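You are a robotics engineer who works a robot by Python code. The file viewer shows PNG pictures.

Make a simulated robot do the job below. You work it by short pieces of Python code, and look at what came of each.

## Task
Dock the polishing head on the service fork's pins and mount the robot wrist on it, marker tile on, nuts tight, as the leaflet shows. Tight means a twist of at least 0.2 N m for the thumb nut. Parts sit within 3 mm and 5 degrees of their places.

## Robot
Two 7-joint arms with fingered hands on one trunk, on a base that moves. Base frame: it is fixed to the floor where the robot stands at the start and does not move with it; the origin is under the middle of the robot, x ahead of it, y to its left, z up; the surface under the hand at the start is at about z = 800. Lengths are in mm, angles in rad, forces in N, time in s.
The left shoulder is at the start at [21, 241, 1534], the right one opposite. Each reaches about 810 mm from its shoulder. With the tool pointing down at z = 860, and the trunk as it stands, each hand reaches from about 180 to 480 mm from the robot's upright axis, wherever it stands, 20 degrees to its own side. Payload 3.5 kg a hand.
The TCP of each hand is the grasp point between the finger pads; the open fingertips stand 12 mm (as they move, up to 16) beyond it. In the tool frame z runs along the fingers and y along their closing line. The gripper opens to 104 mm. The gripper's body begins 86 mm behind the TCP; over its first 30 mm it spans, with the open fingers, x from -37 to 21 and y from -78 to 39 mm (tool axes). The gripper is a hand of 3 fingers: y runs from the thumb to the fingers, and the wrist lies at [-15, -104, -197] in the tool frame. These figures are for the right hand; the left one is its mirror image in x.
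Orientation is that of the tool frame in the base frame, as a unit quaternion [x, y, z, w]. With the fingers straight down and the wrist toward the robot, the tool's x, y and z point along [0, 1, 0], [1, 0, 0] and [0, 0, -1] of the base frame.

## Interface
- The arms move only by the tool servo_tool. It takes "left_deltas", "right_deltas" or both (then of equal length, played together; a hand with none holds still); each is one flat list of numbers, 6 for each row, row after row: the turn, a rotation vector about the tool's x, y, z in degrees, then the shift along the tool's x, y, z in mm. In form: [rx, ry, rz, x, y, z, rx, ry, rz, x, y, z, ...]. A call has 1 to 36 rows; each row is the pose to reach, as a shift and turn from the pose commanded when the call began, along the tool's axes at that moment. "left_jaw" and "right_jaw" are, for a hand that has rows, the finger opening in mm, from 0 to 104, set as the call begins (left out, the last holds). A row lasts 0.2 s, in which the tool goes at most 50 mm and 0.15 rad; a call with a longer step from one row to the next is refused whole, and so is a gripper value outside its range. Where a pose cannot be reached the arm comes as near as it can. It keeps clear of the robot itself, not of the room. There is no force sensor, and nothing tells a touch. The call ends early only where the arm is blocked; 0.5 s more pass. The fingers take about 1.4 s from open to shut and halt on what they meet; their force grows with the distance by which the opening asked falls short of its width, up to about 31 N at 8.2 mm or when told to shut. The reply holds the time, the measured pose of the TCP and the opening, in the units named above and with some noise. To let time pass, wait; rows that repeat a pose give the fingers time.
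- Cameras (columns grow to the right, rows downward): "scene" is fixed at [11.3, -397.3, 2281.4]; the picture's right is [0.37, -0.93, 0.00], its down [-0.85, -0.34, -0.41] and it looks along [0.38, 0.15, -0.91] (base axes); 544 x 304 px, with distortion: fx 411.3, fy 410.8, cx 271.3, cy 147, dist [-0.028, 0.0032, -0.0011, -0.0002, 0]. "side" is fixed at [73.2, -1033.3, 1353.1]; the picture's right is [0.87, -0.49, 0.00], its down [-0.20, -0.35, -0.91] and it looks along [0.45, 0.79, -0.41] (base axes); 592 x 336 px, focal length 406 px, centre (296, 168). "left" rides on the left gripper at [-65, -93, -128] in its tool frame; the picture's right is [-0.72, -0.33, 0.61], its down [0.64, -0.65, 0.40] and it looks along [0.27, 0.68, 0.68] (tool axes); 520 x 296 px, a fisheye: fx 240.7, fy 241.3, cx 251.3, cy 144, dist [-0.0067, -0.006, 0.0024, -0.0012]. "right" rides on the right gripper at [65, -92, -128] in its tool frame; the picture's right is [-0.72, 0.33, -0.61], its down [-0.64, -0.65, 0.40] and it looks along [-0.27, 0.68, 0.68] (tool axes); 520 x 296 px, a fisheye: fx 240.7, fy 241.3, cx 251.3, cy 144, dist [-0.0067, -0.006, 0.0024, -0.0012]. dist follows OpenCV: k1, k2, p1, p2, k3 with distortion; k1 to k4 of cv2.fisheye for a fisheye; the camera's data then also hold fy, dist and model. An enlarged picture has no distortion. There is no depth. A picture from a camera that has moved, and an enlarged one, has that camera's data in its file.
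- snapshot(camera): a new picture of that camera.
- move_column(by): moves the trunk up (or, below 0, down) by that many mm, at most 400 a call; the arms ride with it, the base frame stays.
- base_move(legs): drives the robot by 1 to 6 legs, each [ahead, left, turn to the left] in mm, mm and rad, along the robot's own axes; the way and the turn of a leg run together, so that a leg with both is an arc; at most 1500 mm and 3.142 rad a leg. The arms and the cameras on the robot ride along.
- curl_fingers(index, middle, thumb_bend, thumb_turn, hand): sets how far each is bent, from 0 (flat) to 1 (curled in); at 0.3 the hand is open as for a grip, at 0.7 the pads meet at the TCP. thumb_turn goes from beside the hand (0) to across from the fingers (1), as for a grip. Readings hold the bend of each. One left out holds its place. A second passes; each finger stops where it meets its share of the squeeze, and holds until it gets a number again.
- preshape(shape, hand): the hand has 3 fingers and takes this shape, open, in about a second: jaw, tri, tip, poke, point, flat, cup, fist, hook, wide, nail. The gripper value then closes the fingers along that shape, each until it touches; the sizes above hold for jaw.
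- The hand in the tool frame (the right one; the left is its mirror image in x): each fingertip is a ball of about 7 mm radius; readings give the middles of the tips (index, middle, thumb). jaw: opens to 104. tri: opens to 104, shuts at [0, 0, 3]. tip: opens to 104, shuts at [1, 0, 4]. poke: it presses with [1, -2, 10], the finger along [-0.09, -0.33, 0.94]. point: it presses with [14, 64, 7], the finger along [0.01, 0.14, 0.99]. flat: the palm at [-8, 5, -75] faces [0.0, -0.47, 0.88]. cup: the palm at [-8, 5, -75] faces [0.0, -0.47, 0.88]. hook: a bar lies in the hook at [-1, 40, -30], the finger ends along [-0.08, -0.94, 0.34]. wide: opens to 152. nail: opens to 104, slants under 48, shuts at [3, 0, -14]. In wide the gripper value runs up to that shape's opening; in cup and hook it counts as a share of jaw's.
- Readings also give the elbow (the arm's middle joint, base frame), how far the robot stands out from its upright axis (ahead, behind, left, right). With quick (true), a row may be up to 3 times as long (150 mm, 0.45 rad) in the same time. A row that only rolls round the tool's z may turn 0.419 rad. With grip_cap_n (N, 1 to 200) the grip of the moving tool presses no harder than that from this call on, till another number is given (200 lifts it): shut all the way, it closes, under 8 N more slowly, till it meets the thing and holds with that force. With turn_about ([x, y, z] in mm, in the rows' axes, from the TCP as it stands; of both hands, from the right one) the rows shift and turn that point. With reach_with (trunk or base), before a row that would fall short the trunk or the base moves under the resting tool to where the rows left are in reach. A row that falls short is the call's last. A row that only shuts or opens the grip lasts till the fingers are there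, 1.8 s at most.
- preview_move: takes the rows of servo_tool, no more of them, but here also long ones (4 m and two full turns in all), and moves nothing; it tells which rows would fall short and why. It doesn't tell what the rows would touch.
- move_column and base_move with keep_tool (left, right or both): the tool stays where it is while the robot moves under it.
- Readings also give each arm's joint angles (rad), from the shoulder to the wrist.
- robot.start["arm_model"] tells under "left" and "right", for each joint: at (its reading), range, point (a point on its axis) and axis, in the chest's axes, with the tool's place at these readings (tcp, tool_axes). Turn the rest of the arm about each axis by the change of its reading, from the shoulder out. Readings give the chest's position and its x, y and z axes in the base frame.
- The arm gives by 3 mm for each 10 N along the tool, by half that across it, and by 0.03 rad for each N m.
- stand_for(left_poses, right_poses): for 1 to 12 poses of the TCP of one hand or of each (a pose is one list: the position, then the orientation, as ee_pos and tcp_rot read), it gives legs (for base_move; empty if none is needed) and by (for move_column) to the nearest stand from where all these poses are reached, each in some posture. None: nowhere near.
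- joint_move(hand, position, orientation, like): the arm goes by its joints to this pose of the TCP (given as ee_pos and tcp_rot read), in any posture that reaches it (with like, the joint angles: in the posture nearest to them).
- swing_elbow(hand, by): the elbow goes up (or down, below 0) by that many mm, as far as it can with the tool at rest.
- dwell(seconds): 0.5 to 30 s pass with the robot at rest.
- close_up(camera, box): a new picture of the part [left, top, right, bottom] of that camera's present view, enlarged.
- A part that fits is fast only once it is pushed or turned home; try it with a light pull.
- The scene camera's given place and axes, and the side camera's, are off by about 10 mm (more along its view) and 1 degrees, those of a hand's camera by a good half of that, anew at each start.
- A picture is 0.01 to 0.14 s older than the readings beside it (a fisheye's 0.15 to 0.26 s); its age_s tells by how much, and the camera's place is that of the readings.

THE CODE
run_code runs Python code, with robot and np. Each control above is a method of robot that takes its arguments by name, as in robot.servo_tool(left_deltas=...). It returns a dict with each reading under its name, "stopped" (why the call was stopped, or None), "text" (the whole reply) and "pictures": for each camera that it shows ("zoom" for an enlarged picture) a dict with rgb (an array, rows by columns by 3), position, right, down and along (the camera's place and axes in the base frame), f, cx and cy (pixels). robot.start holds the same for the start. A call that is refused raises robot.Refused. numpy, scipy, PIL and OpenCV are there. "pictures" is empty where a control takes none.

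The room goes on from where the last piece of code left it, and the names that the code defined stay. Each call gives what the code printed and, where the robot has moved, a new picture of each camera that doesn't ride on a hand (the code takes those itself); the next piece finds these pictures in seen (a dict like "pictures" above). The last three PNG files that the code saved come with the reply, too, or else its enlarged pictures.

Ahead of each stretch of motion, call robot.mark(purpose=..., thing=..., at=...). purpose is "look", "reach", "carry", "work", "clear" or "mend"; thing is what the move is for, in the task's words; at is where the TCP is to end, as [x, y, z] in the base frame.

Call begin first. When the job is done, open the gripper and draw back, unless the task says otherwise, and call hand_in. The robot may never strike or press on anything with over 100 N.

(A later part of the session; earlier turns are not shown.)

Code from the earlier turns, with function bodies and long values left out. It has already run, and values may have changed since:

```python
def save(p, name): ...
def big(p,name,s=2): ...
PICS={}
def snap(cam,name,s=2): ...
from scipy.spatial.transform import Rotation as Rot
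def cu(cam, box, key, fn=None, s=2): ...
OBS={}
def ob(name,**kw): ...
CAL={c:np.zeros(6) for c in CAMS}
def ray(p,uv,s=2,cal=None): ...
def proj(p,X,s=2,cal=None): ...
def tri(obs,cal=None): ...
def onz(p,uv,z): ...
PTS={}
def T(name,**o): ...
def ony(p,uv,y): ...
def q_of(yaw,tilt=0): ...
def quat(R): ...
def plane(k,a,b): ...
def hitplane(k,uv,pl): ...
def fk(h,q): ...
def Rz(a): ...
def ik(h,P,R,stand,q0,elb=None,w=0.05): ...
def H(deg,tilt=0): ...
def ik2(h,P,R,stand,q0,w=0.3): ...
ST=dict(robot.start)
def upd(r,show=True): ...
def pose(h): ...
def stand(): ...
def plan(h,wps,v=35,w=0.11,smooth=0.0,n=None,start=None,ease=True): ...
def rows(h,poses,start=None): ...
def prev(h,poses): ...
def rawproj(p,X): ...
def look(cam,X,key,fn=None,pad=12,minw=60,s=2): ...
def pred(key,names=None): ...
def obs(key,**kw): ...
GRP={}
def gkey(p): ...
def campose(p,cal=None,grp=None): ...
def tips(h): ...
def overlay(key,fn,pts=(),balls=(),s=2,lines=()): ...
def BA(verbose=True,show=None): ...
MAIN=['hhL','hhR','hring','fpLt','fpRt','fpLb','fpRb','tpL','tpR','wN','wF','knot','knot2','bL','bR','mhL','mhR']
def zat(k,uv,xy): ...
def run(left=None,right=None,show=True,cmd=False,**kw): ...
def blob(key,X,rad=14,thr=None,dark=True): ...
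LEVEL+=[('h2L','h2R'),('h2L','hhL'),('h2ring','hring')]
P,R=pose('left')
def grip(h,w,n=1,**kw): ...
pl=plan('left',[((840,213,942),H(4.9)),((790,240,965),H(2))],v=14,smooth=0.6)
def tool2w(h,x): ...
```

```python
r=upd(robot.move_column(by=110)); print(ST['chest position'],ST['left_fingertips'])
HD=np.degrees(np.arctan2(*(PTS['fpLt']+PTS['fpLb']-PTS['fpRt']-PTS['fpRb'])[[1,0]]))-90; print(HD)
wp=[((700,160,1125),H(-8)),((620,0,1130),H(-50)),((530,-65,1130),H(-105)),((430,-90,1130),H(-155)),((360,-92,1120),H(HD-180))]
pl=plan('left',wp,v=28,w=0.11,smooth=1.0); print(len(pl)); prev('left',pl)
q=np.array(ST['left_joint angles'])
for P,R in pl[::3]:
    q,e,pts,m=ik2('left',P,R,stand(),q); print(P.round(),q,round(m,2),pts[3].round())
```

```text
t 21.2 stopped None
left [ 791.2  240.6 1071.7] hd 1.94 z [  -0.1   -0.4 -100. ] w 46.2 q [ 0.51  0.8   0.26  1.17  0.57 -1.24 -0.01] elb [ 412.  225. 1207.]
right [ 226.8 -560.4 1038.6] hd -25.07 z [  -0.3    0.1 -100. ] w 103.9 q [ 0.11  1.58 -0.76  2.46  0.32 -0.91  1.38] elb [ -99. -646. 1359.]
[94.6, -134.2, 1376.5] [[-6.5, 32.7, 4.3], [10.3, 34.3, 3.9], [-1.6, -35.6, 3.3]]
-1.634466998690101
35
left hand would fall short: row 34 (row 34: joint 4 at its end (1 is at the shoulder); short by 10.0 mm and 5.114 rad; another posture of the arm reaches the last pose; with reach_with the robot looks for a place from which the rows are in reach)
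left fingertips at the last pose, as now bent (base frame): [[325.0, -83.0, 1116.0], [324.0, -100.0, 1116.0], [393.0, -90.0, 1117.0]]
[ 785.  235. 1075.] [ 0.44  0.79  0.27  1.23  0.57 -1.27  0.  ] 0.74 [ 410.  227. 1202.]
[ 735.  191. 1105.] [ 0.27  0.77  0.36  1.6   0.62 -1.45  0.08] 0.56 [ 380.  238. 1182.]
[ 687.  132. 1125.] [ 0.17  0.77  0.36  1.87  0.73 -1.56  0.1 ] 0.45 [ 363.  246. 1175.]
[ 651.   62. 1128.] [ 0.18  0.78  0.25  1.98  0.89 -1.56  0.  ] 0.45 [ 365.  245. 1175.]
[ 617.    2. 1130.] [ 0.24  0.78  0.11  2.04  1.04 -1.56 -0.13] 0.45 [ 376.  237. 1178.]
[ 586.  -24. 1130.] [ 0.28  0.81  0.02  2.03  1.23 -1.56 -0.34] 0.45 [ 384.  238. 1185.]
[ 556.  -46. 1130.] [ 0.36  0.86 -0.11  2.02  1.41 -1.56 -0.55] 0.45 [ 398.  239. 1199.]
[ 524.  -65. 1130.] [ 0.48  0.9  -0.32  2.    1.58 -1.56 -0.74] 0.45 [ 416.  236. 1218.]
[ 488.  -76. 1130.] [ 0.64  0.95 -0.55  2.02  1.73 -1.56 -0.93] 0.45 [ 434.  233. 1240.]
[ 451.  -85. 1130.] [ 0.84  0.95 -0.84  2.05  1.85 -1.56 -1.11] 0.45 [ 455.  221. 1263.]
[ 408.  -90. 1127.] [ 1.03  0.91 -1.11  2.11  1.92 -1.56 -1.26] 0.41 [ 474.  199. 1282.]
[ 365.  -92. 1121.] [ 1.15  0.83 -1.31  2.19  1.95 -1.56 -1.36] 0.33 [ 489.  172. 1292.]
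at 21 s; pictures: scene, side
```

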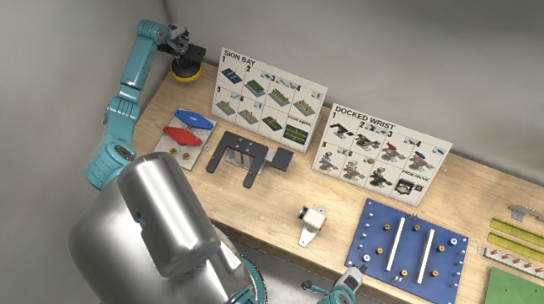

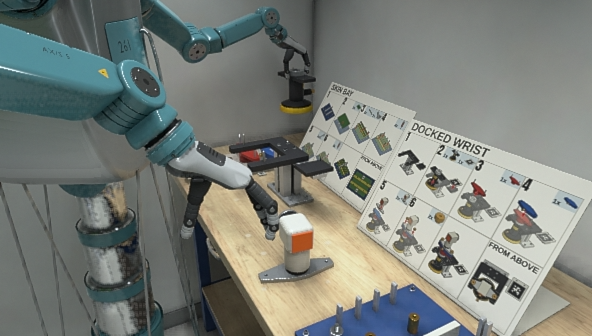

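```python
def rows(h,poses,start=None):
    P0,R0=start if start else pose(h); out=[]; last=np.zeros(3)
    for P,R in poses:
        rv=Rot.from_matrix(R0.T@R).as_rotvec(); a=np.linalg.norm(rv)
        if a>1e-6:
            c=[rv/a*(a+2*np.pi*k) for k in(-2,-1,0,1)]; rv=min(c,key=lambda x:np.linalg.norm(x-last))
        last=rv; out+=list(np.degrees(rv))+list(R0.T@(P-P0))
    return [float(round(x,3)) for x in out]
prev('left',pl)
cu('side',[0,0,260,230],'D13','a.png')
cu('scene',[60,130,290,304],'S12','b.png')
snap('right','c.png')
```

```text
every row is in reach
left fingertips at the last pose, as now bent (base frame): [[325.0, -83.0, 1116.0], [324.0, -100.0, 1116.0], [393.0, -90.0, 1117.0]]
at 21 s; pictures: scene, side, a.png, b.png, c.png
```

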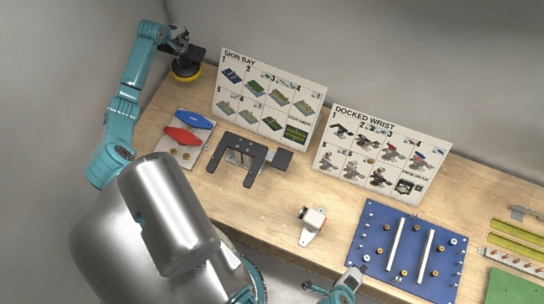

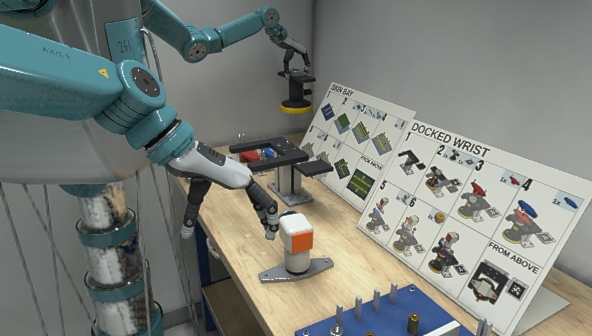

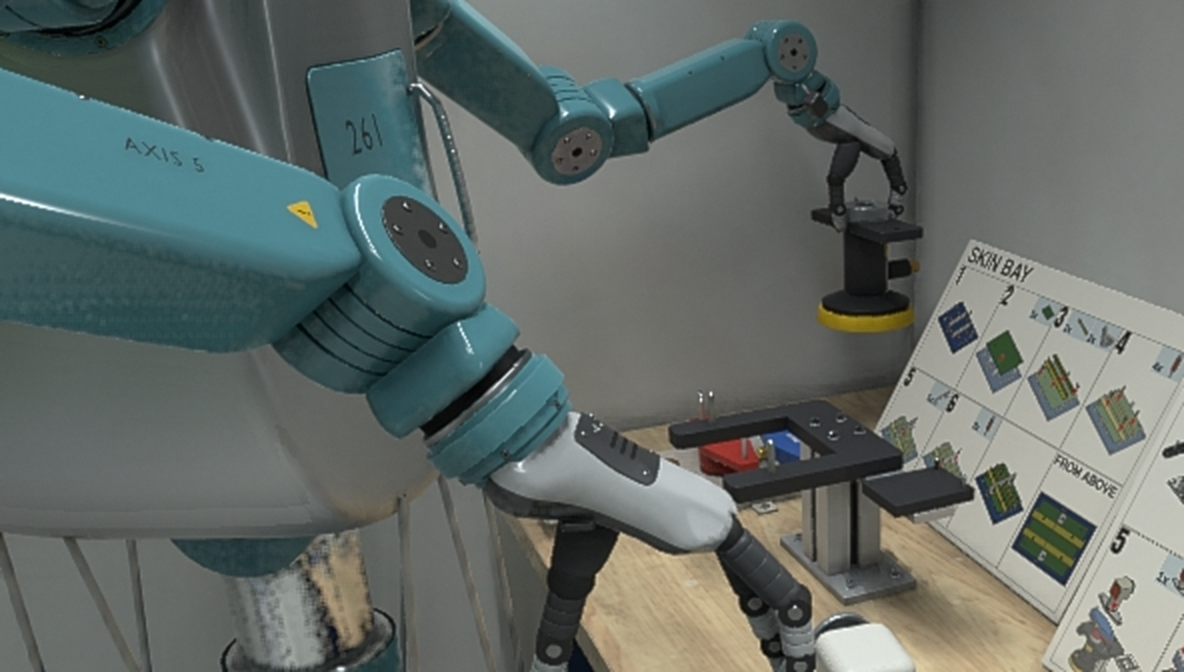

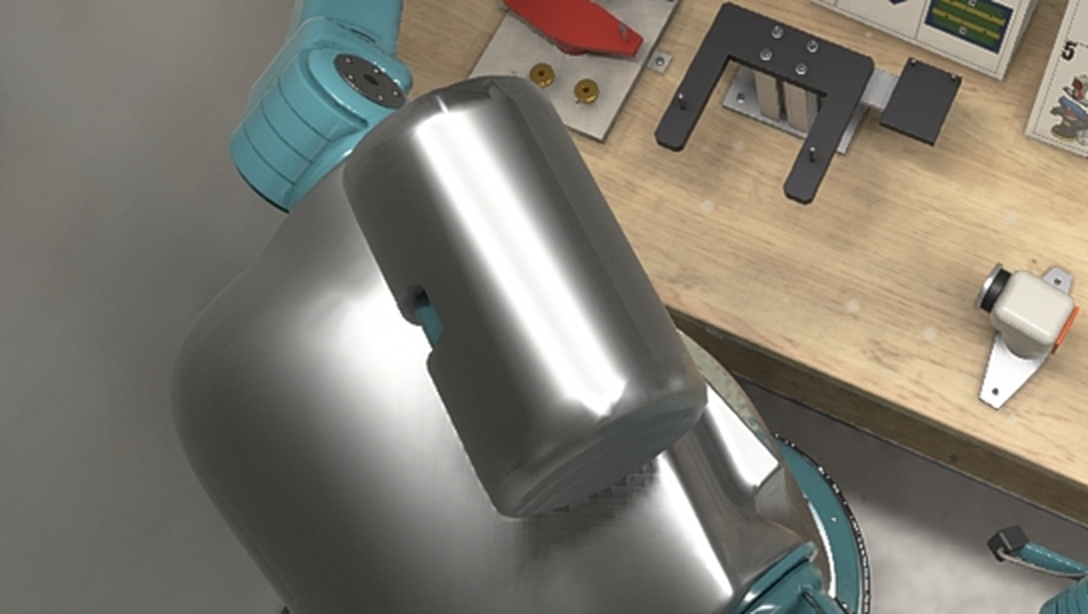

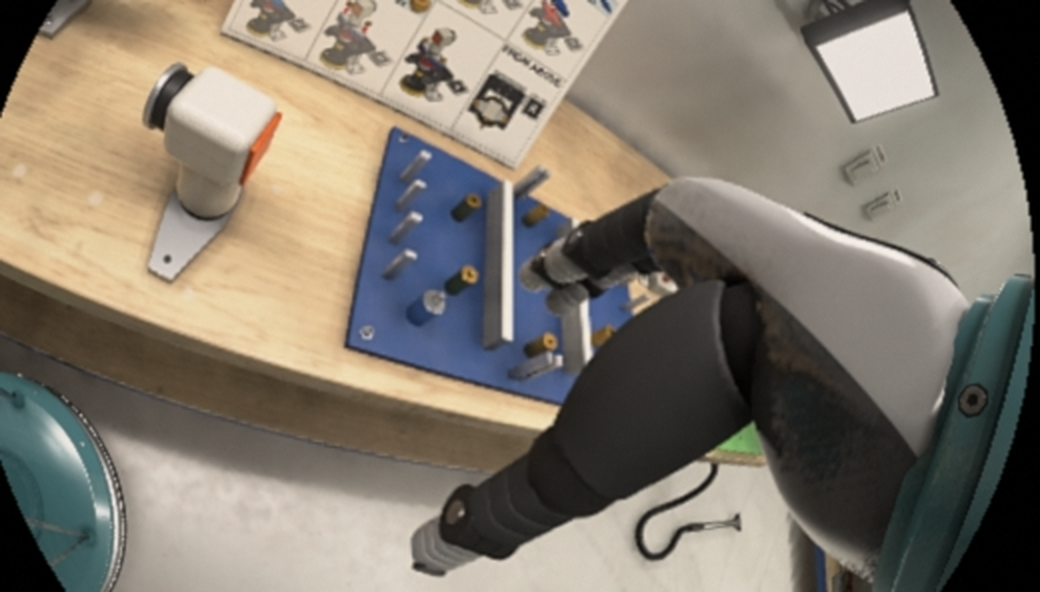

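```python
for uv in [(412,30),(425,88),(470,230),(440,475),(400,510)]:
    print(uv,[ony('D13',uv,y).round() for y in (-150,-90,-30)])
print('nozzle tip',[ony('D13',(919,267),y).round() for y in (243,)],'pad bottom',ony('D13',(866,333),177), 'nozzle low',ony('D13',(900,278),235))
for uv in [(690,335),(740,395),(785,460)]: print([onz('S12',uv,z).round() for z in (1050,1200,1300)])
print(pose('left')[0])
```

```text
(412, 30) [array([ 219., -150., 1318.]), array([ 230.,  -90., 1315.]), array([ 240.,  -30., 1313.])]
(425, 88) [array([ 222., -150., 1281.]), array([ 233.,  -90., 1276.]), array([ 244.,  -30., 1271.])]
(470, 230) [array([ 239., -150., 1182.]), array([ 251.,  -90., 1171.]), array([ 263.,  -30., 1159.])]
(440, 475) [array([ 193., -150., 1000.]), array([201., -90., 976.]), array([210., -30., 952.])]
(400, 510) [array([ 160., -150.,  977.]), array([166., -90., 952.]), array([172., -30., 927.])]
nozzle tip [array([ 868.,  243., 1005.])] pad bottom [752.7  177.   950.23] nozzle low [835.21 235.   996.12]
[array([ 239., -146., 1050.]), array([ 210., -177., 1200.]), array([ 191., -197., 1300.])]
[array([ 207., -208., 1050.]), array([ 182., -231., 1200.]), array([ 166., -246., 1300.])]
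[array([ 171., -265., 1050.]), array([ 151., -281., 1200.]), array([ 137., -292., 1300.])]
[ 791.2  240.6 1071.7]
at 21 s; pictures: none, as the robot has not moved
```

```python
wp=[((700,160,1125),H(-8)),((620,0,1130),H(-52)),((530,-65,1130),H(-108)),((430,-90,1130),H(-160)),((368,-92,1125),H(HD-180)),((372,-92.6,1002),H(HD-180))]
pl=plan('left',wp,v=32,w=0.135,smooth=0.7); print(len(pl)); print(np.array([p for p,_ in pl[-10:]])); r=prev('left',pl)
assert len(pl)<=36 and 'every row' in r['text']
robot.mark(purpose='carry',thing='polishing head',at=[372,-92.6,1002])
run(left=pl); print(ST['left_fingertips'])
look('left',[tool2w('left',x) for x in [(-72,0,-2),(0,0,-19),(0,-35,4),(0,35,4)]],'L17','a.png',pad=16)
look('side',[tool2w('left',x) for x in [(-90,0,-2),(90,0,-19),(0,60,125)]]+['fpRt','fpLt'],'D14','b.png',pad=8)
snap('left','c.png')
```

```text
33
[[ 447.98  -85.45 1129.98]
 [ 432.15  -88.6  1129.68]
 [ 413.01  -90.38 1128.56]
 [ 392.05  -91.22 1126.3 ]
 [ 375.43  -91.81 1117.87]
 [ 369.71  -92.12 1095.23]
 [ 369.98  -92.29 1064.8 ]
 [ 370.98  -92.45 1033.41]
 [ 371.66  -92.55 1012.47]
 [ 372.    -92.6  1002.  ]]
every row is in reach
left fingertips at the last pose, as now bent (base frame): [[337.0, -83.0, 998.0], [337.0, -100.0, 998.0], [405.0, -90.0, 999.0]]
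t 28.4 stopped None
left [371.3 -89.6 999.4] hd 178.22 z [   0.3    0.3 -100. ] w 45.5 q [ 0.76  0.74 -1.18  1.98  1.58 -1.63 -1.59] elb [ 442.  168. 1205.]
right [ 225.9 -560.2 1039.1] hd -25.07 z [   0.    0. -100.] w 103.9 q [ 0.11  1.57 -0.76  2.46  0.31 -0.91  1.38] elb [ -98. -646. 1361.]
[[-6.5, 32.7, 4.3], [10.3, 34.3, 3.9], [-0.7, -35.1, 3.5]]
at 28 s; pictures: scene, side, a.png, b.png, c.png
```

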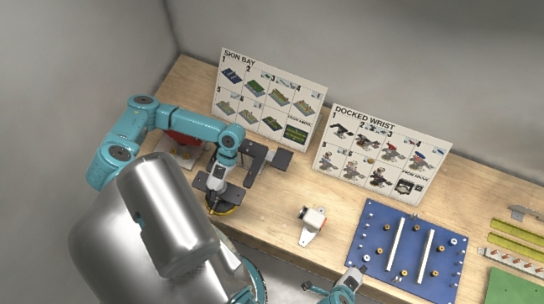

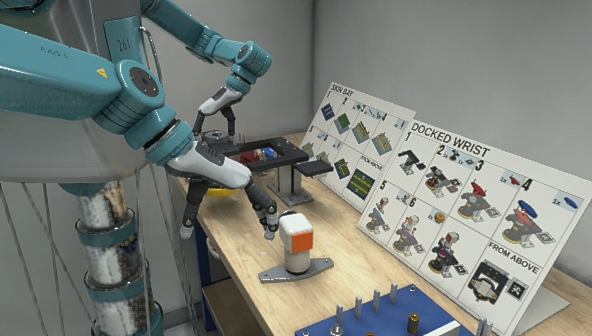

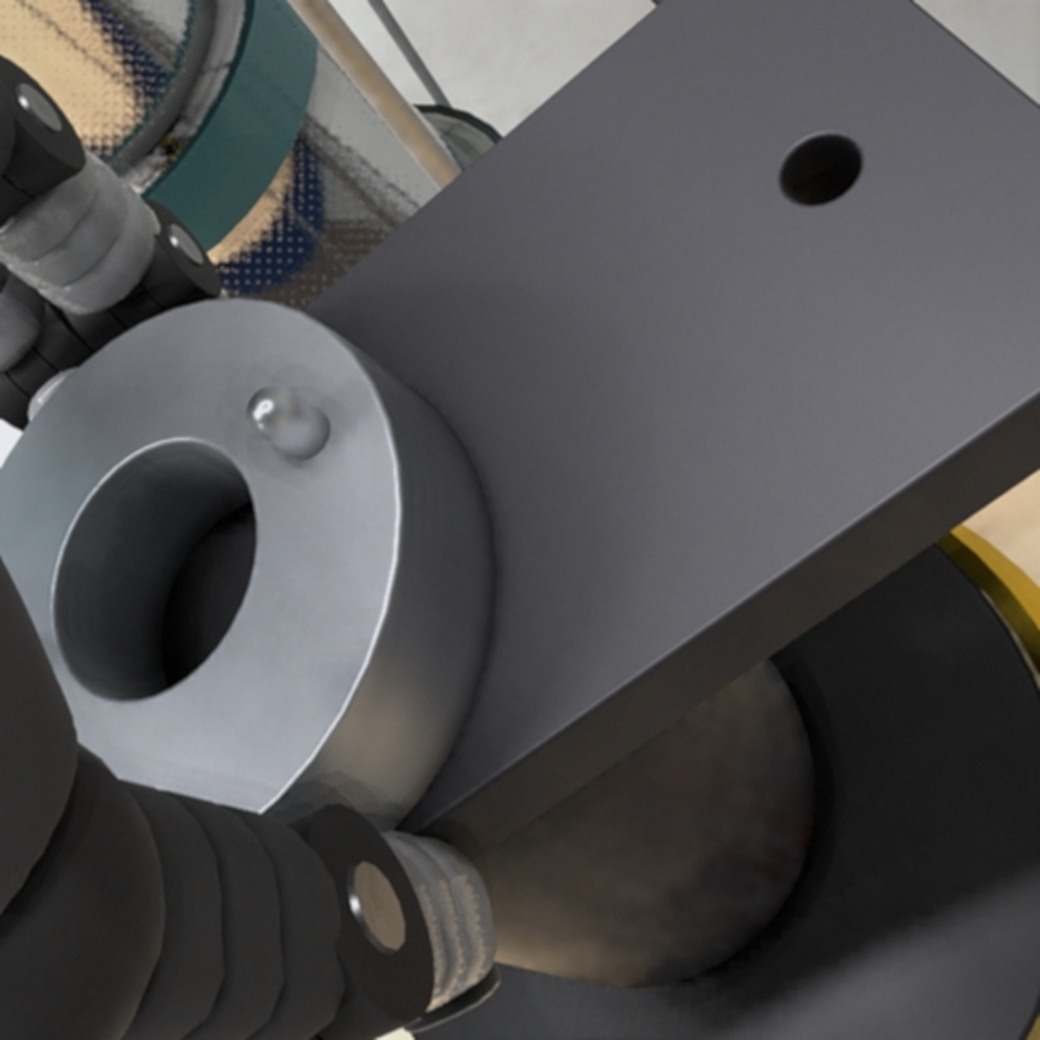

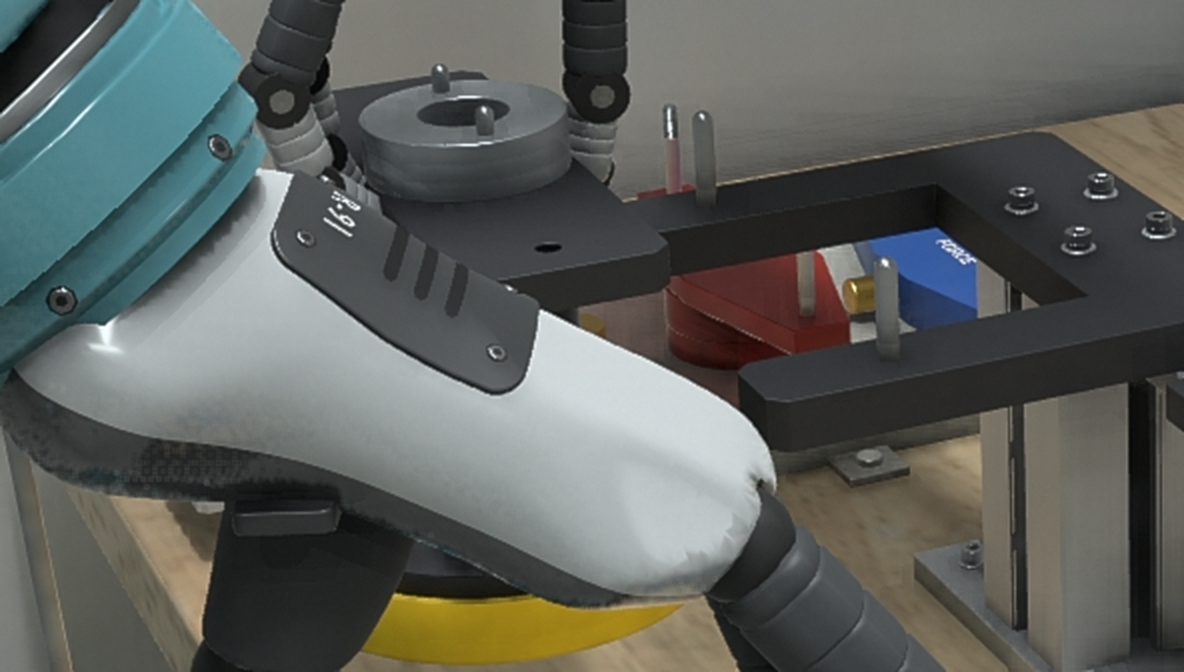

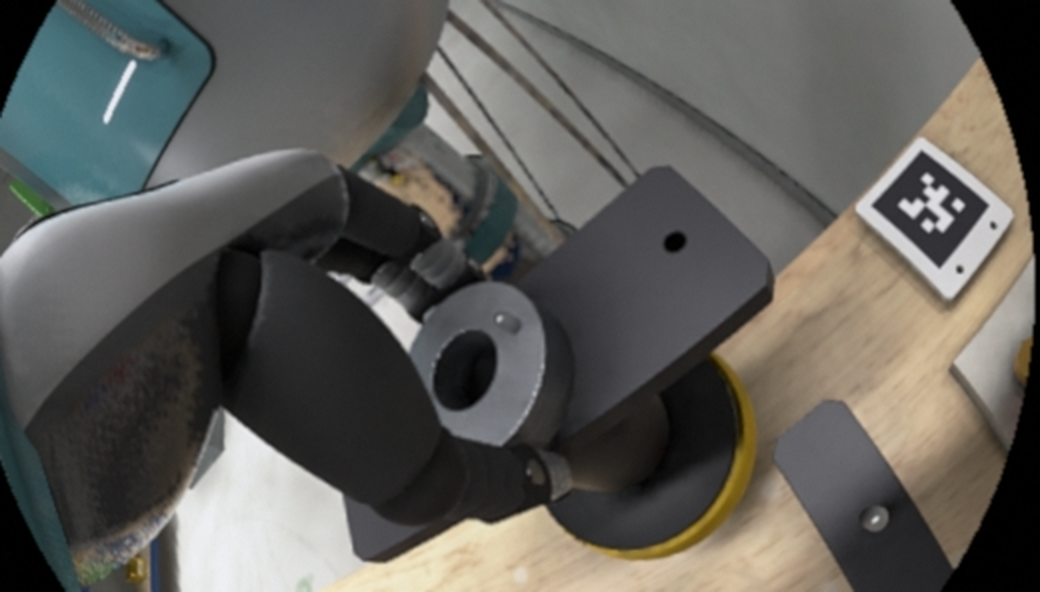

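```python
look('left',['mFL','mFR','mNL','mNR','mhL','mhR'],'L18','a.png',pad=4); pred('L18',['mFL','mFR','mNL','mNR','mhL','mhR'])
look('left',['fpLt','fpLb',[426,-12,950],[426,-35,950]],'L19','b.png',pad=10); pred('L19',['fpLt','fpLb'])
look('scene',[tool2w('left',x) for x in [(-90,0,-2),(90,0,-19)]]+['fpRt'],'S13','c.png',pad=8)
```

```text
L18 f 578.2 {'mFL': (841, 523), 'mFR': (420, 785), 'mNL': (375, 380), 'mNR': (60, 604), 'mhL': (859, 600), 'mhR': (559, 781)}
L19 f 823.0 {'fpLt': (841, 803), 'fpLb': (779, 796)}
at 28 s; pictures: a.png, b.png, c.png
```

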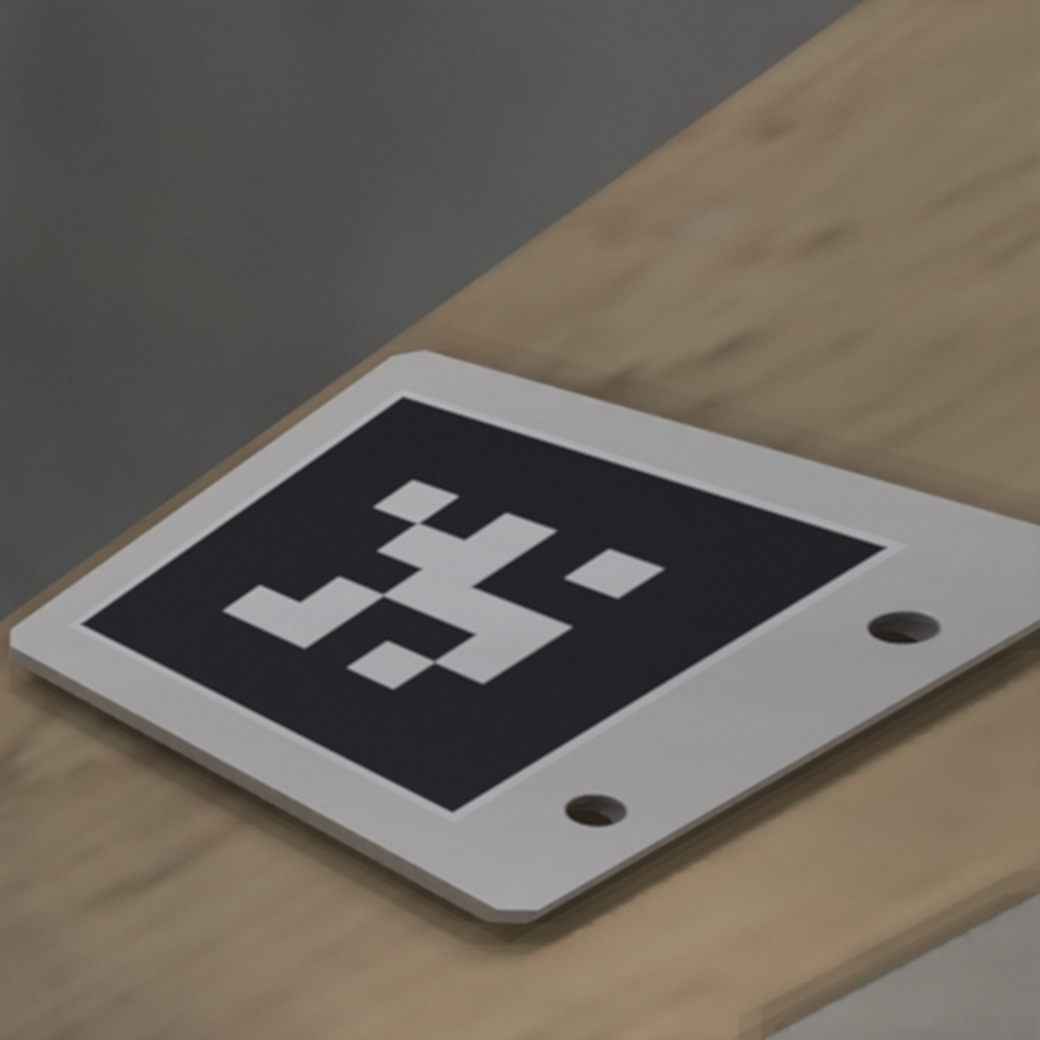

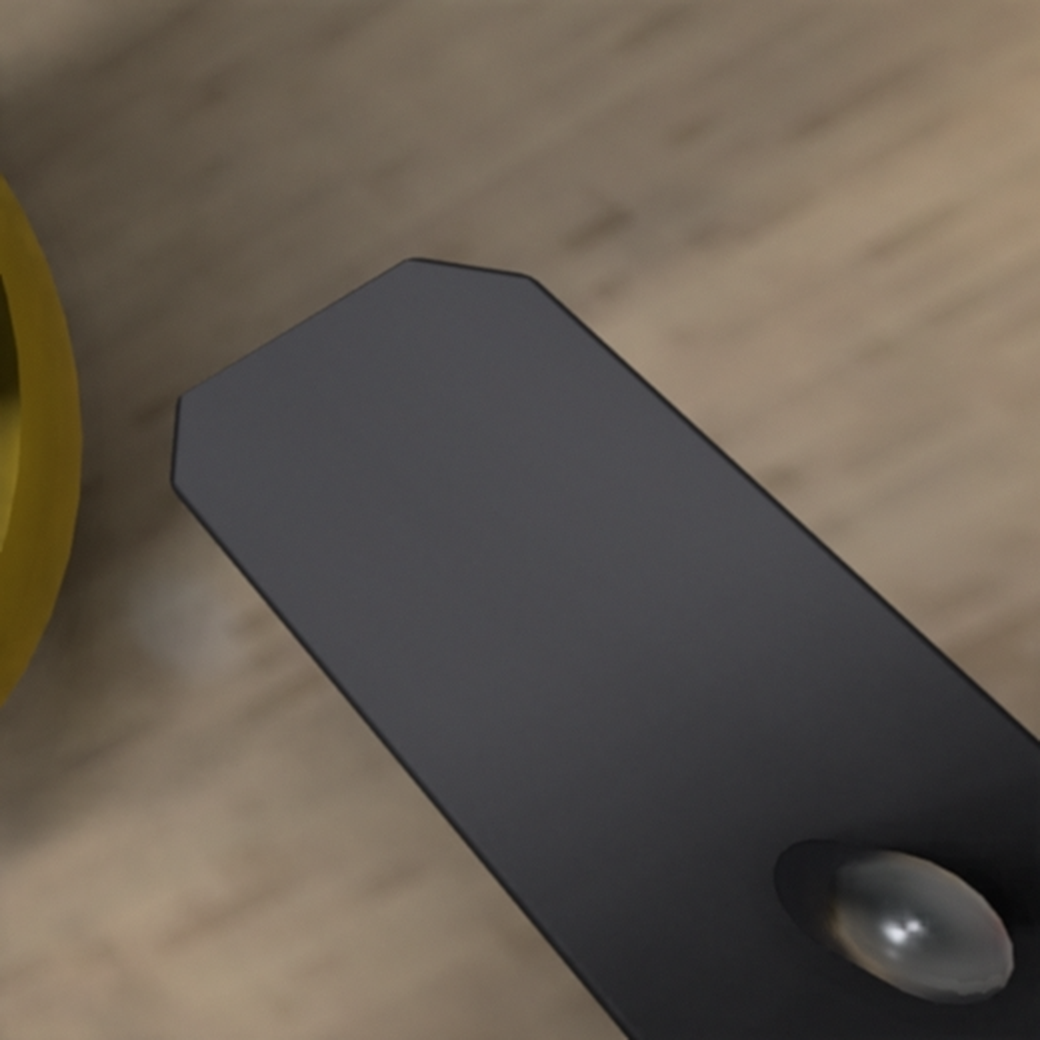

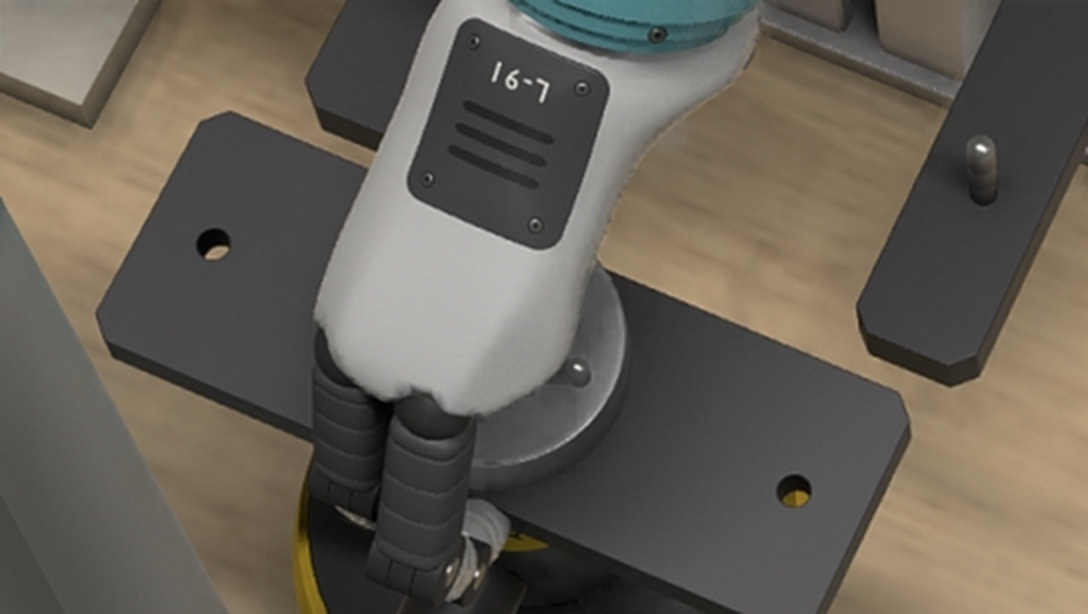

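```python
obs('L18',mFL=(886,548),mFR=(452,812),mNL=(403,397),mNR=(81,625),mhL=(904,627),mhR=(596,810))
obs('L19',pLa=(413,259),pLb=(531,277),pLc=(180,398),pLd=(172,486),fpLb=(838,890))
obs('L5',pLa=(573,991),pLb=(542,986),pLc=(611,926),pLd=(598,889))
obs('S8',pLa=(59,454),pLb=(60,438),pLc=(122,480),pLd=(140,474))
obs('L17',h3L=(821,169),h3ring=(155,570)); obs('S13',h3L=(213,244),h3R=(794,490),h3pR=(578,369),fpRt=(981,145),fpRb=(984,196))
obs('D14',h3R=(548,246),h3ring=(463,111),h3pR=(485,109),fpRt=(884,259),fpLt=(702,112),fpRb=(889,357),fpLb=(706,203))
LEVEL+=[('pLa','fiL'),('pLb','fiL'),('pLc','fiL'),('pLd','fiL')]
BA(show=MAIN+['h3L','h3R','h3ring','h3pR','h2L','h2R','h2ring'])
P,R=pose('left')
for n in ['h3L','h3R','h3ring']: print(n,R.T@(PTS[n]-P))
```

```text
scene [2.87 0.94 0.34] [-4.73 46.9   8.72] sd [0.15 0.1  0.07] [2.36 3.76 3.61]
side [ 2.5   0.36 -0.63] [-12.18  45.92  16.33] sd [0.14 0.08 0.1 ] [1.56 3.46 2.92]
left [ 0.49 -1.08  0.29] [10.    2.56 13.38] sd [0.14 0.18 0.13] [1.59 1.11 1.65]
right [ 1.   -0.11  1.76] [-11.21   4.31   7.5 ] sd [0.17 0.24 0.14] [1.79 1.28 1.72]
left [ 315.3  196.8 1340. ] [ 0.15 -0.29  0.15] [0.96 0.13 0.33]
left [ 452.4  -86.5 1339.5] [-0.44  0.2   0.46] [0.86 4.47 1.05]
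left [ 466.   -31.4 1129.9] [-0.01  2.34 -0.42] [-0.33 -0.63  1.07]
left [ 612.1  126.6 1155.6] [ 0.55 -0.3  -0.25] [-5.91 -0.4  -3.06]
left [ 753.4  135.2 1135.7] [ 0.57 -0.68  0.05] [ 1.23  0.7  -7.91]
left [ 753.9  134.9 1094.9] [-0.98  0.26  0.06] [-8.25 -4.1   0.2 ]
right [ 308.3  -15.9 1271.4] [0.26 0.44 0.1 ] [ 0.8  -0.44 -0.35]
right [ 354.8 -276.  1271.8] [-0.15 -0.49 -0.03] [-1.03  0.47  0.47]
{'k_li': [0.4, -0.3, 7.1], 'k_lm': [0.8, -0.5, 6.5], 'k_lt': [1.5, 0.4, 3.5], 'k_rt': [1.8, -3.7, -14.7], 'k_rm': [-1.1, -1.0, -13.2]}
hhL [792.98 307.92 939.73] sd [0.84 0.79 2.44] {}
hhR [816.96 168.71 938.26] sd [0.89 0.68 2.46] {'L3': 3.4, 'R3': 4.4, 'D4': 4.2}
hring [804.64 237.76 955.41] sd [0.79 0.69 2.41] {}
bL [654.5  233.55 841.97] sd [0.95 0.81 2.48] {}
bR [649.46  98.35 841.86] sd [0.88 0.75 2.48] {'S2': 3.6}
tNR [455.49  87.62 818.73] sd [0.88 0.86 2.45] {'L1': 5.2, 'D1': 7.9}
tFL [691.95 250.94 818.9 ] sd [1.12 0.89 2.46] {'R3': 8.5, 'L9': 4.0}
mFL [413.65 186.35 823.33] sd [0.87 0.8  2.42] {'D1': 5.3}
mhL [423.43 174.75 824.45] sd [0.85 0.8  2.45] {}
mhR [421.57 131.17 823.73] sd [0.82 0.76 2.41] {}
fpLt [472.71 -18.54 974.24] sd [0.52 0.66 2.34] {'L2': 4.7}
fpLb [473.25 -18.4  945.08] sd [0.53 0.64 2.33] {'L1': 4.2, 'L2': 5.6}
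fpRt [ 467.34 -160.89  972.59] sd [0.53 0.8  2.39] {'D1': 3.8, 'D2': 4.9, 'L5': 4.9, 'D14': 4.8}
fpRb [ 468.24 -160.67  942.86] sd [0.57 0.83 2.4 ] {'D1': 4.4, 'L2': 3.5, 'S13': 3.7, 'D14': 3.7}
fiL [544.4  -36.45 945.32] sd [0.56 0.71 2.33] {'L2': 5.2}
tpL [ 603.14 -216.04  950.08] sd [0.64 0.9  2.38] {}
tpR [ 601.23 -259.71  949.99] sd [0.66 0.99 2.38] {}
shNR [ 531.48 -264.56  937.1 ] sd [0.64 1.01 2.45] {'D2': 5.3}
wN [ 353.49 -403.5   797.88] sd [0.99 1.43 2.59] {'D3': 5.9}
wF [ 486.79 -426.61  798.14] sd [0.94 1.45 2.58] {'D3': 3.8}
knot [402.23 302.26 794.44] sd [1.08 1.27 2.64] {'L1': 3.4, 'D1': 16.1}
knot2 [ 501.29 -395.73  794.22] sd [0.92 1.42 2.64] {'D3': 10.8}
k_li [ 742.57  209.16 1029.02] sd [0.63 0.62 2.4 ] {'D7': 4.9, 'L8': 13.6}
k_lm [ 740.12  225.87 1028.91] sd [0.67 0.63 2.38] {'D7': 3.8, 'L8': 11.4}
k_rt [ 171.16 -538.91  953.71] sd [1.07 2.96 3.68] {'D8': 12.0}
k_rm [ 270.78 -595.6   953.19] sd [0.9  0.98 3.21] {'D8': 10.4}
h2L [ 254.78 -702.53 1213.26] sd [ 604.01 1021.13  283.74] {}
h2ring [839.91 208.05 955.66] sd [1.04 0.9  2.42] {'D9': 3.1, 'S10': 8.8, 'L13': 39.2, 'L14': 6.8}
h2R [ 705.66  125.41 1213.26] sd [146.06  15.44 283.74] {'S10': 501.1, 'L13': 66.2, 'L14': 156.8}
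pLa [432.53  -6.67 945.36] sd [0.6  0.65 2.34] {'L5': 3.3, 'S8': 8.5}
h3L [375.83 -13.78 992.46] sd [0.66 0.68 2.42] {'S13': 5.8}
h3ring [ 371.38  -87.37 1007.9 ] sd [0.9  0.83 2.41] {'D14': 6.3}
h3R [ 370.79 -157.03  989.01] sd [0.65 0.9  2.48] {}
h3pR [ 371.98 -107.54 1013.3 ] sd [0.67 0.84 2.46] {}
h3L [-75.9   -2.15   7.16]
h3R [67.44 -1.56 10.2 ]
h3ring [-2.25 -0.03 -8.5 ]
at 28 s; pictures: none, as the robot has not moved
```

```python
OBS.pop('h2L'); LEVEL.append(('h2R','hhL'))
GRP.clear()
CAL['scene']=np.r_[np.radians([1.08,1.08,-.11]),-3.7,3.9,-11.8]; CAL['side']=np.r_[np.radians([.42,-.2,.06]),-2.1,4.9,-9.6]
CAL['left']=np.r_[np.radians([-.04,.34,-.35]),2.3,3.2,10.8]; CAL['right']=np.r_[np.radians([-.11,-.25,.39]),-1,-3.3,.6]
BA(show=MAIN+['h3L','h3R','h3ring','h3pR','h2R','h2ring'])
P,R=pose('left')
for n in ['h3L','h3R','h3ring']: print(n,R.T@(PTS[n]-P))
```

```text
scene [ 1.25  1.15 -0.12] [-4.91  7.22 -9.81] sd [0.08 0.07 0.05] [1.85 2.01 1.91]
side [ 0.47 -0.1  -0.04] [-2.66  5.69 -8.76] sd [0.05 0.05 0.06] [1.16 1.05 1.59]
left [ 0.04  0.24 -0.35] [ 2.68  2.26 12.08] sd [0.1  0.09 0.08] [0.55 0.58 0.57]
right [-0.02 -0.19  0.47] [-1.39 -3.39  1.84] sd [0.11 0.12 0.1 ] [0.87 0.65 0.71]
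left [ 315.3  196.8 1340. ] [-0.04 -0.09 -0.03] [0.33 0.17 0.  ]
left [ 452.4  -86.5 1339.5] [-0.1   0.16  0.05] [-0.18  0.96  0.25]
left [ 466.   -31.4 1129.9] [ 0.09 -0.1  -0.06] [-0.02 -1.52  0.5 ]
left [ 612.1  126.6 1155.6] [ 0.12  0.01 -0.01] [-0.32 -0.3  -0.62]
left [ 753.4  135.2 1135.7] [-0.05  0.01  0.03] [ 0.01  0.25 -0.05]
left [ 753.9  134.9 1094.9] [-0.01  0.04 -0.  ] [ 0.22  0.05 -0.03]
right [ 308.3  -15.9 1271.4] [-0.03  0.07  0.02] [ 0.22 -0.09 -0.06]
right [ 354.8 -276.  1271.8] [ 0.03 -0.09  0.01] [-0.24  0.05  0.09]
{'k_li': [0.8, -0.4, 0.7], 'k_lm': [1.1, -0.5, 0.1], 'k_lt': [1.0, -0.3, 0.2], 'k_rt': [0.5, -0.5, -0.5], 'k_rm': [0.6, -0.5, -0.3]}
hhL [792.49 308.44 927.52] sd [0.62 0.6  0.64] {}
hhR [818.07 167.24 927.5 ] sd [0.6  0.49 0.64] {}
hring [805.09 237.67 944.59] sd [0.6  0.54 0.64] {}
bL [648.13 228.83 837.47] sd [0.61 0.54 0.83] {}
bR [644.08  92.63 837.47] sd [0.56 0.48 0.83] {}
mhL [415.36 169.11 825.46] sd [0.5  0.54 0.73] {}
mhR [413.99 125.08 825.36] sd [0.48 0.49 0.71] {}
fpLt [469.71 -23.77 980.71] sd [0.37 0.44 0.57] {}
fpLb [469.6  -23.79 950.51] sd [0.35 0.4  0.56] {'L2': 3.8}
fpRt [ 465.26 -166.96  980.7 ] sd [0.38 0.47 0.57] {'L5': 5.1}
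fpRb [ 465.51 -167.21  950.59] sd [0.4  0.48 0.57] {'L2': 3.1, 'S13': 4.4}
tpL [ 601.76 -222.35  956.34] sd [0.48 0.54 0.61] {}
tpR [ 600.39 -266.46  956.4 ] sd [0.5  0.58 0.61] {}
wN [ 347.77 -414.6   809.82] sd [0.59 0.76 0.68] {}
wF [ 482.04 -437.41  809.8 ] sd [0.59 0.78 0.68] {}
knot [391.64 293.29 799.79] sd [0.61 0.68 0.68] {}
knot2 [ 497.71 -406.7   799.83] sd [0.61 0.75 0.68] {}
k_li [ 742.98  209.07 1022.64] sd [0.61 0.58 0.64] {'L8': 7.0}
h2ring [841.9  209.3  944.62] sd [0.62 0.6  0.65] {}
h2R [848.03 137.76 927.51] sd [0.6  0.5  0.66] {}
pLa [428.56 -12.62 950.36] sd [0.39 0.41 0.59] {'S8': 10.0}
pLb [433.77  -7.96 950.36] sd [0.38 0.41 0.59] {'S8': 6.1}
pLc [427.96 -33.27 950.38] sd [0.39 0.41 0.59] {'S8': 5.5}
h3L [373.03 -20.09 999.97] sd [0.46 0.43 0.78] {}
h3ring [ 370.93  -92.21 1017.76] sd [0.58 0.52 0.68] {}
h3R [ 367.57 -164.   1001.69] sd [0.47 0.61 0.76] {}
h3pR [ 369.14 -113.81 1025.13] sd [0.51 0.61 0.77] {}
h3L [-69.53   0.43  -0.38]
h3R [74.48  1.41 -2.5 ]
h3ring [  2.56   0.24 -18.37]
at 28 s; pictures: none, as the robot has not moved
```

```python
def rel(h,d=(0,0,0),yaw=0,rv=None,base=None):
    P,R=base if base else pose(h)
    Q=Rz(np.radians(yaw)) if rv is None else Rot.from_rotvec(np.radians(rv)).as_matrix()@Rz(np.radians(yaw))
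    return (P+np.array(d,float),Q@R)
hc=(PTS['h3L']+PTS['h3R'])/2; pc=(PTS['fpLt']+PTS['fpLb']+PTS['fpRt']+PTS['fpRb'])/4
d=pc-hc; d[2]=-3; print(d)
pl=plan('left',[rel('left',d,yaw=0.47)],v=18); prev('left',pl)
robot.mark(purpose='carry',thing='polishing head',at=list(pl[-1][0]-[0,0,38]))
run(left=pl)
for n in('L','R','ring'): PTS['h4'+n]=PTS['h3'+n]+d
look('left',['h4L','h4ring','fpLb'],'L20','a.png',pad=20); pred('L20',['h4L','h4ring','fpLb','fpLt','pLa','pLb','pLc'])
look('side',['h4L','h4R','fpRb','fpLb'],'D15','b.png',pad=12); pred('D15',['h4L','h4R','h4ring','fpRb','fpRt','fpLb'])
look('scene',['h4L','h4R','fpRb'],'S14','c.png',pad=10); pred('S14',['h4L','h4R'])
```

```text
[97.22 -3.38 -3.  ]
every row is in reach
left fingertips at the last pose, as now bent (base frame): [[434.0, -87.0, 995.0], [434.0, -104.0, 995.0], [502.0, -94.0, 996.0]]
t 30.5 stopped None
left [467.8 -93.7 999.5] hd 178.62 z [   0.4    0.4 -100. ] w 45.5 q [ 0.88  0.68 -1.13  1.61  1.64 -1.74 -1.86] elb [ 461.  144. 1225.]
right [ 226.1 -560.1 1039.1] hd -25.07 z [  -0.3    0.1 -100. ] w 103.9 q [ 0.11  1.57 -0.76  2.46  0.31 -0.91  1.38] elb [ -98. -646. 1361.]
L20 f 697.9 {'h4L': (750, 325), 'h4ring': (123, 692), 'fpLb': (875, 500), 'fpLt': (796, 395), 'pLa': (750, 257), 'pLb': (800, 255), 'pLc': (632, 351)}
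D15 f 2390.7 {'h4L': (476, 152), 'h4R': (714, 332), 'h4ring': (588, 165), 'fpRb': (724, 540), 'fpRt': (718, 410), 'fpLb': (484, 337)}
S14 f 3145.7 {'h4L': (260, 156), 'h4R': (845, 396)}
at 30 s; pictures: scene, side, a.png, b.png, c.png
```

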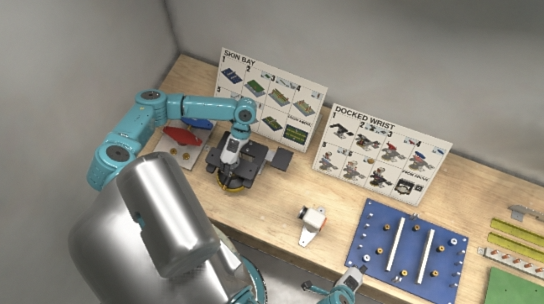

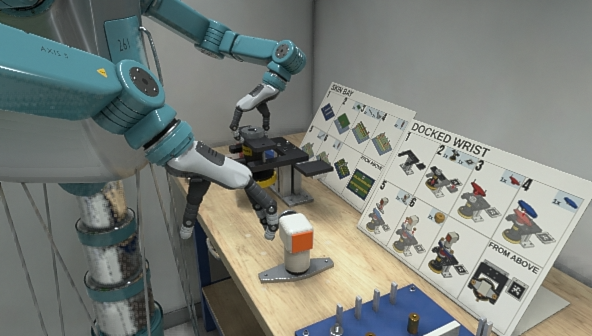

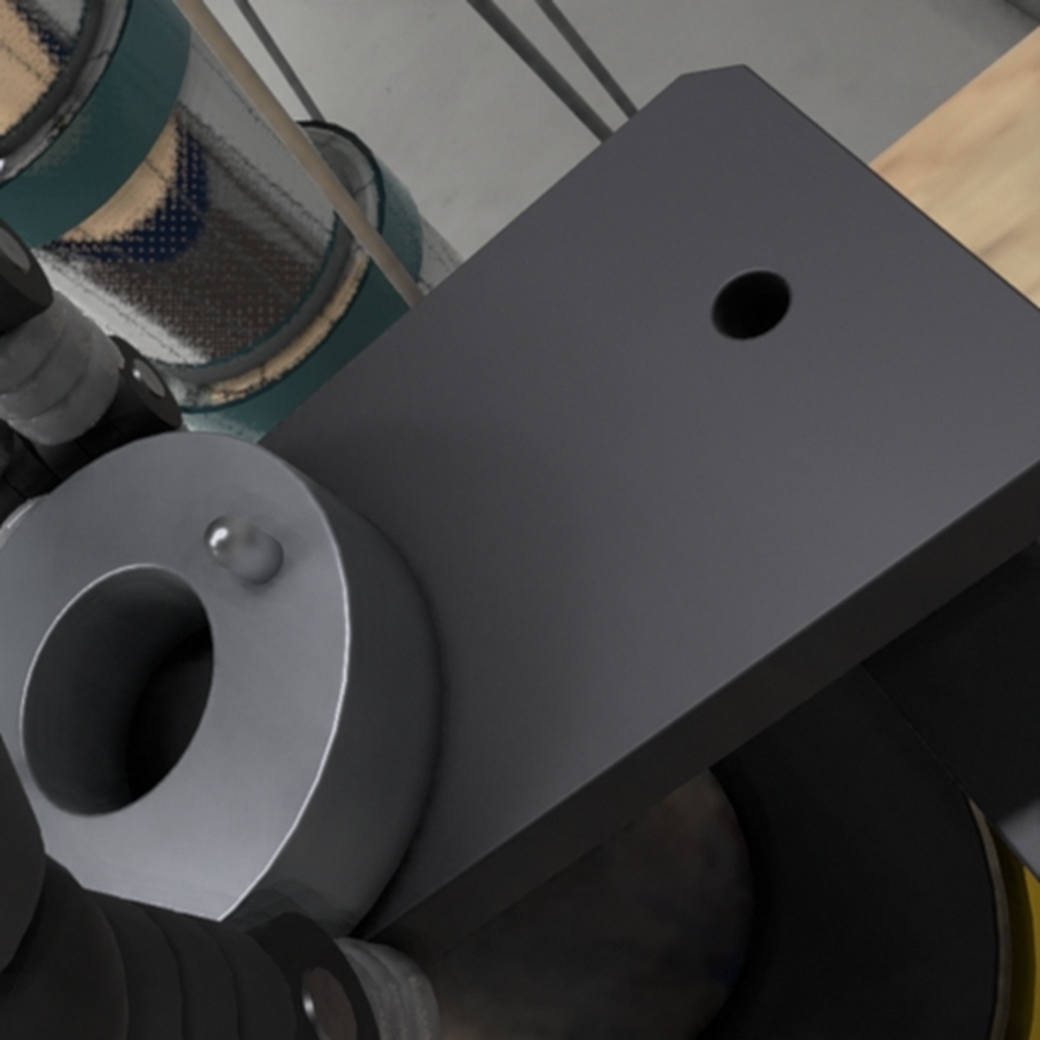

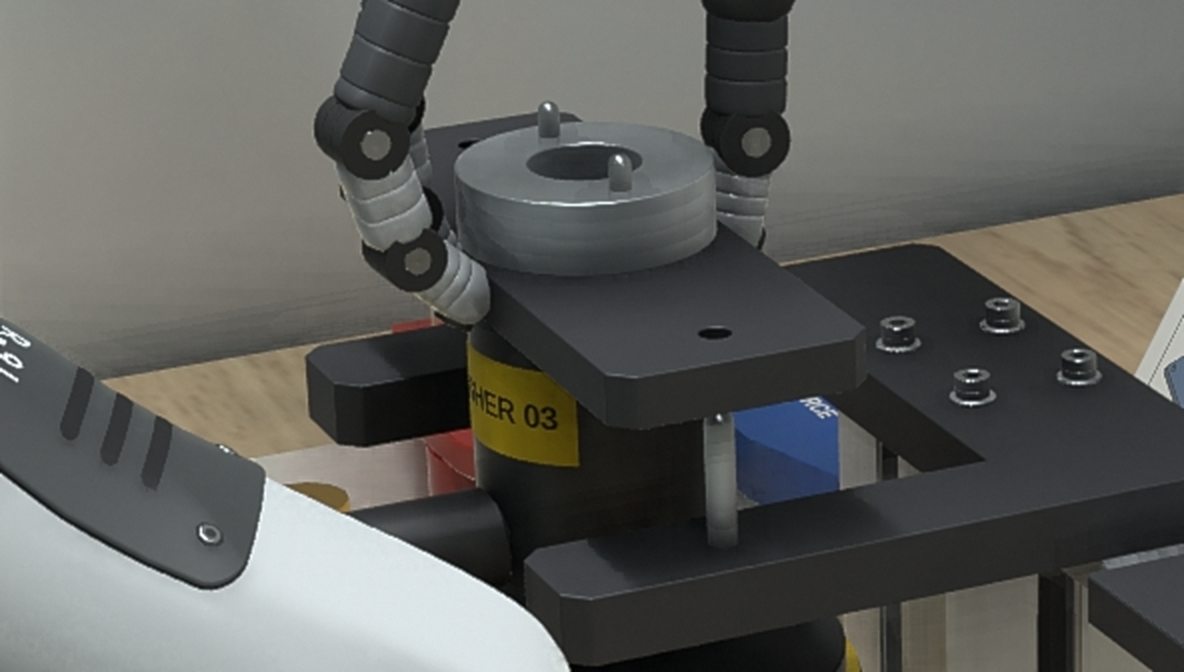

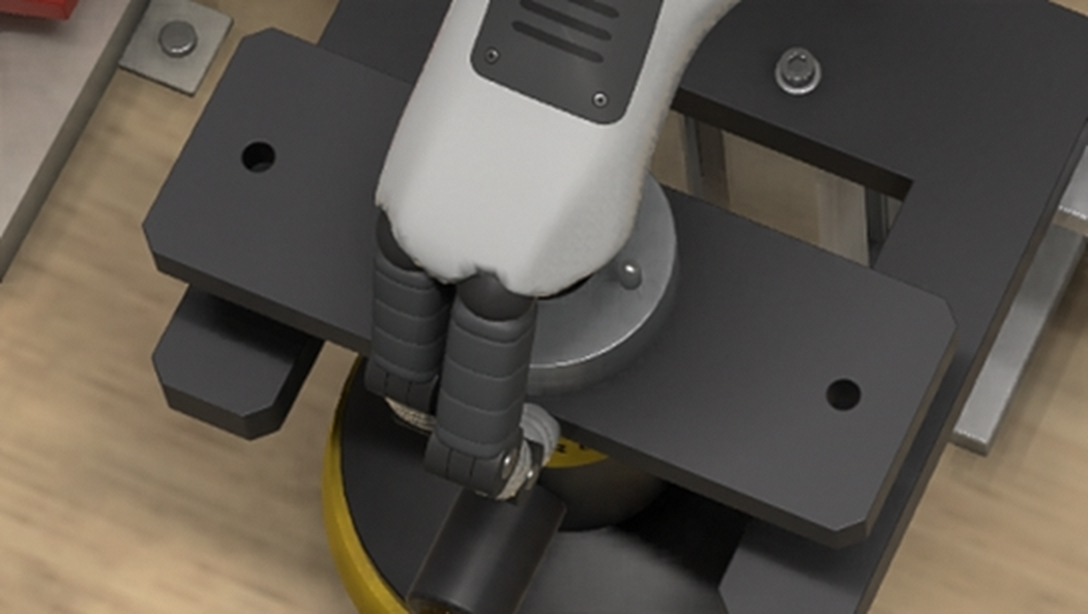

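```python
a=T('L',S14=(258,157),L20=(752,305)); a2=T('L2',S14=(258,157),D15=(471,144)); b=T('R',S14=(843,395),D15=(715,332)); T('ring',D15=(584,161),L20=(118,690))
pL=(PTS['fpLt']+PTS['fpLb'])/2; pR=(PTS['fpRt']+PTS['fpRb'])/2
print(pL-a,pL-a2,pR-b)
```

```text
L [469.52 -22.73 998.05] {'S14': 3.3, 'L20': 7.6}
L2 [469.05 -23.83 999.31] {'S14': 0.4, 'D15': 0.3}
R [ 465.06 -167.01  998.46] {'S14': 0.8, 'D15': 0.9}
ring [ 467.72  -95.45 1015.61] {'D15': 1.9, 'L20': 4.1}
[  0.13  -1.04 -32.44] [  0.61   0.06 -33.7 ] [  0.32  -0.08 -32.82]
at 30 s; pictures: none, as the robot has not moved
```

```python
robot.mark(purpose='carry',thing='polishing head',at=[468,-93.7,961])
P0,R0=pose('left')
run(left=plan('left',[rel('left',(0.5,0,-16))],v=4)); print(ST['left_fingertips'])
look('side',['h4L','h4R','fpRb','fpLb'],'D16','a.png',pad=12)
look('scene',['h4L','h4R','fpRb'],'S15','b.png',pad=10)
```

```text
t 32.1 stopped None
left [468.  -92.4 983.6] hd 178.86 z [   0.4    0.4 -100. ] w 45.6 q [ 0.86  0.67 -1.15  1.58  1.61 -1.72 -1.89] elb [ 461.  143. 1214.]
right [ 225.9 -560.2 1039.1] hd -25.07 z [   0.    0. -100.] w 103.9 q [ 0.11  1.57 -0.76  2.46  0.31 -0.91  1.38] elb [ -98. -646. 1361.]
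[[-6.5, 32.7, 4.3], [10.3, 34.3, 3.9], [-0.7, -35.1, 3.5]]
at 32 s; pictures: scene, side, a.png, b.png
```

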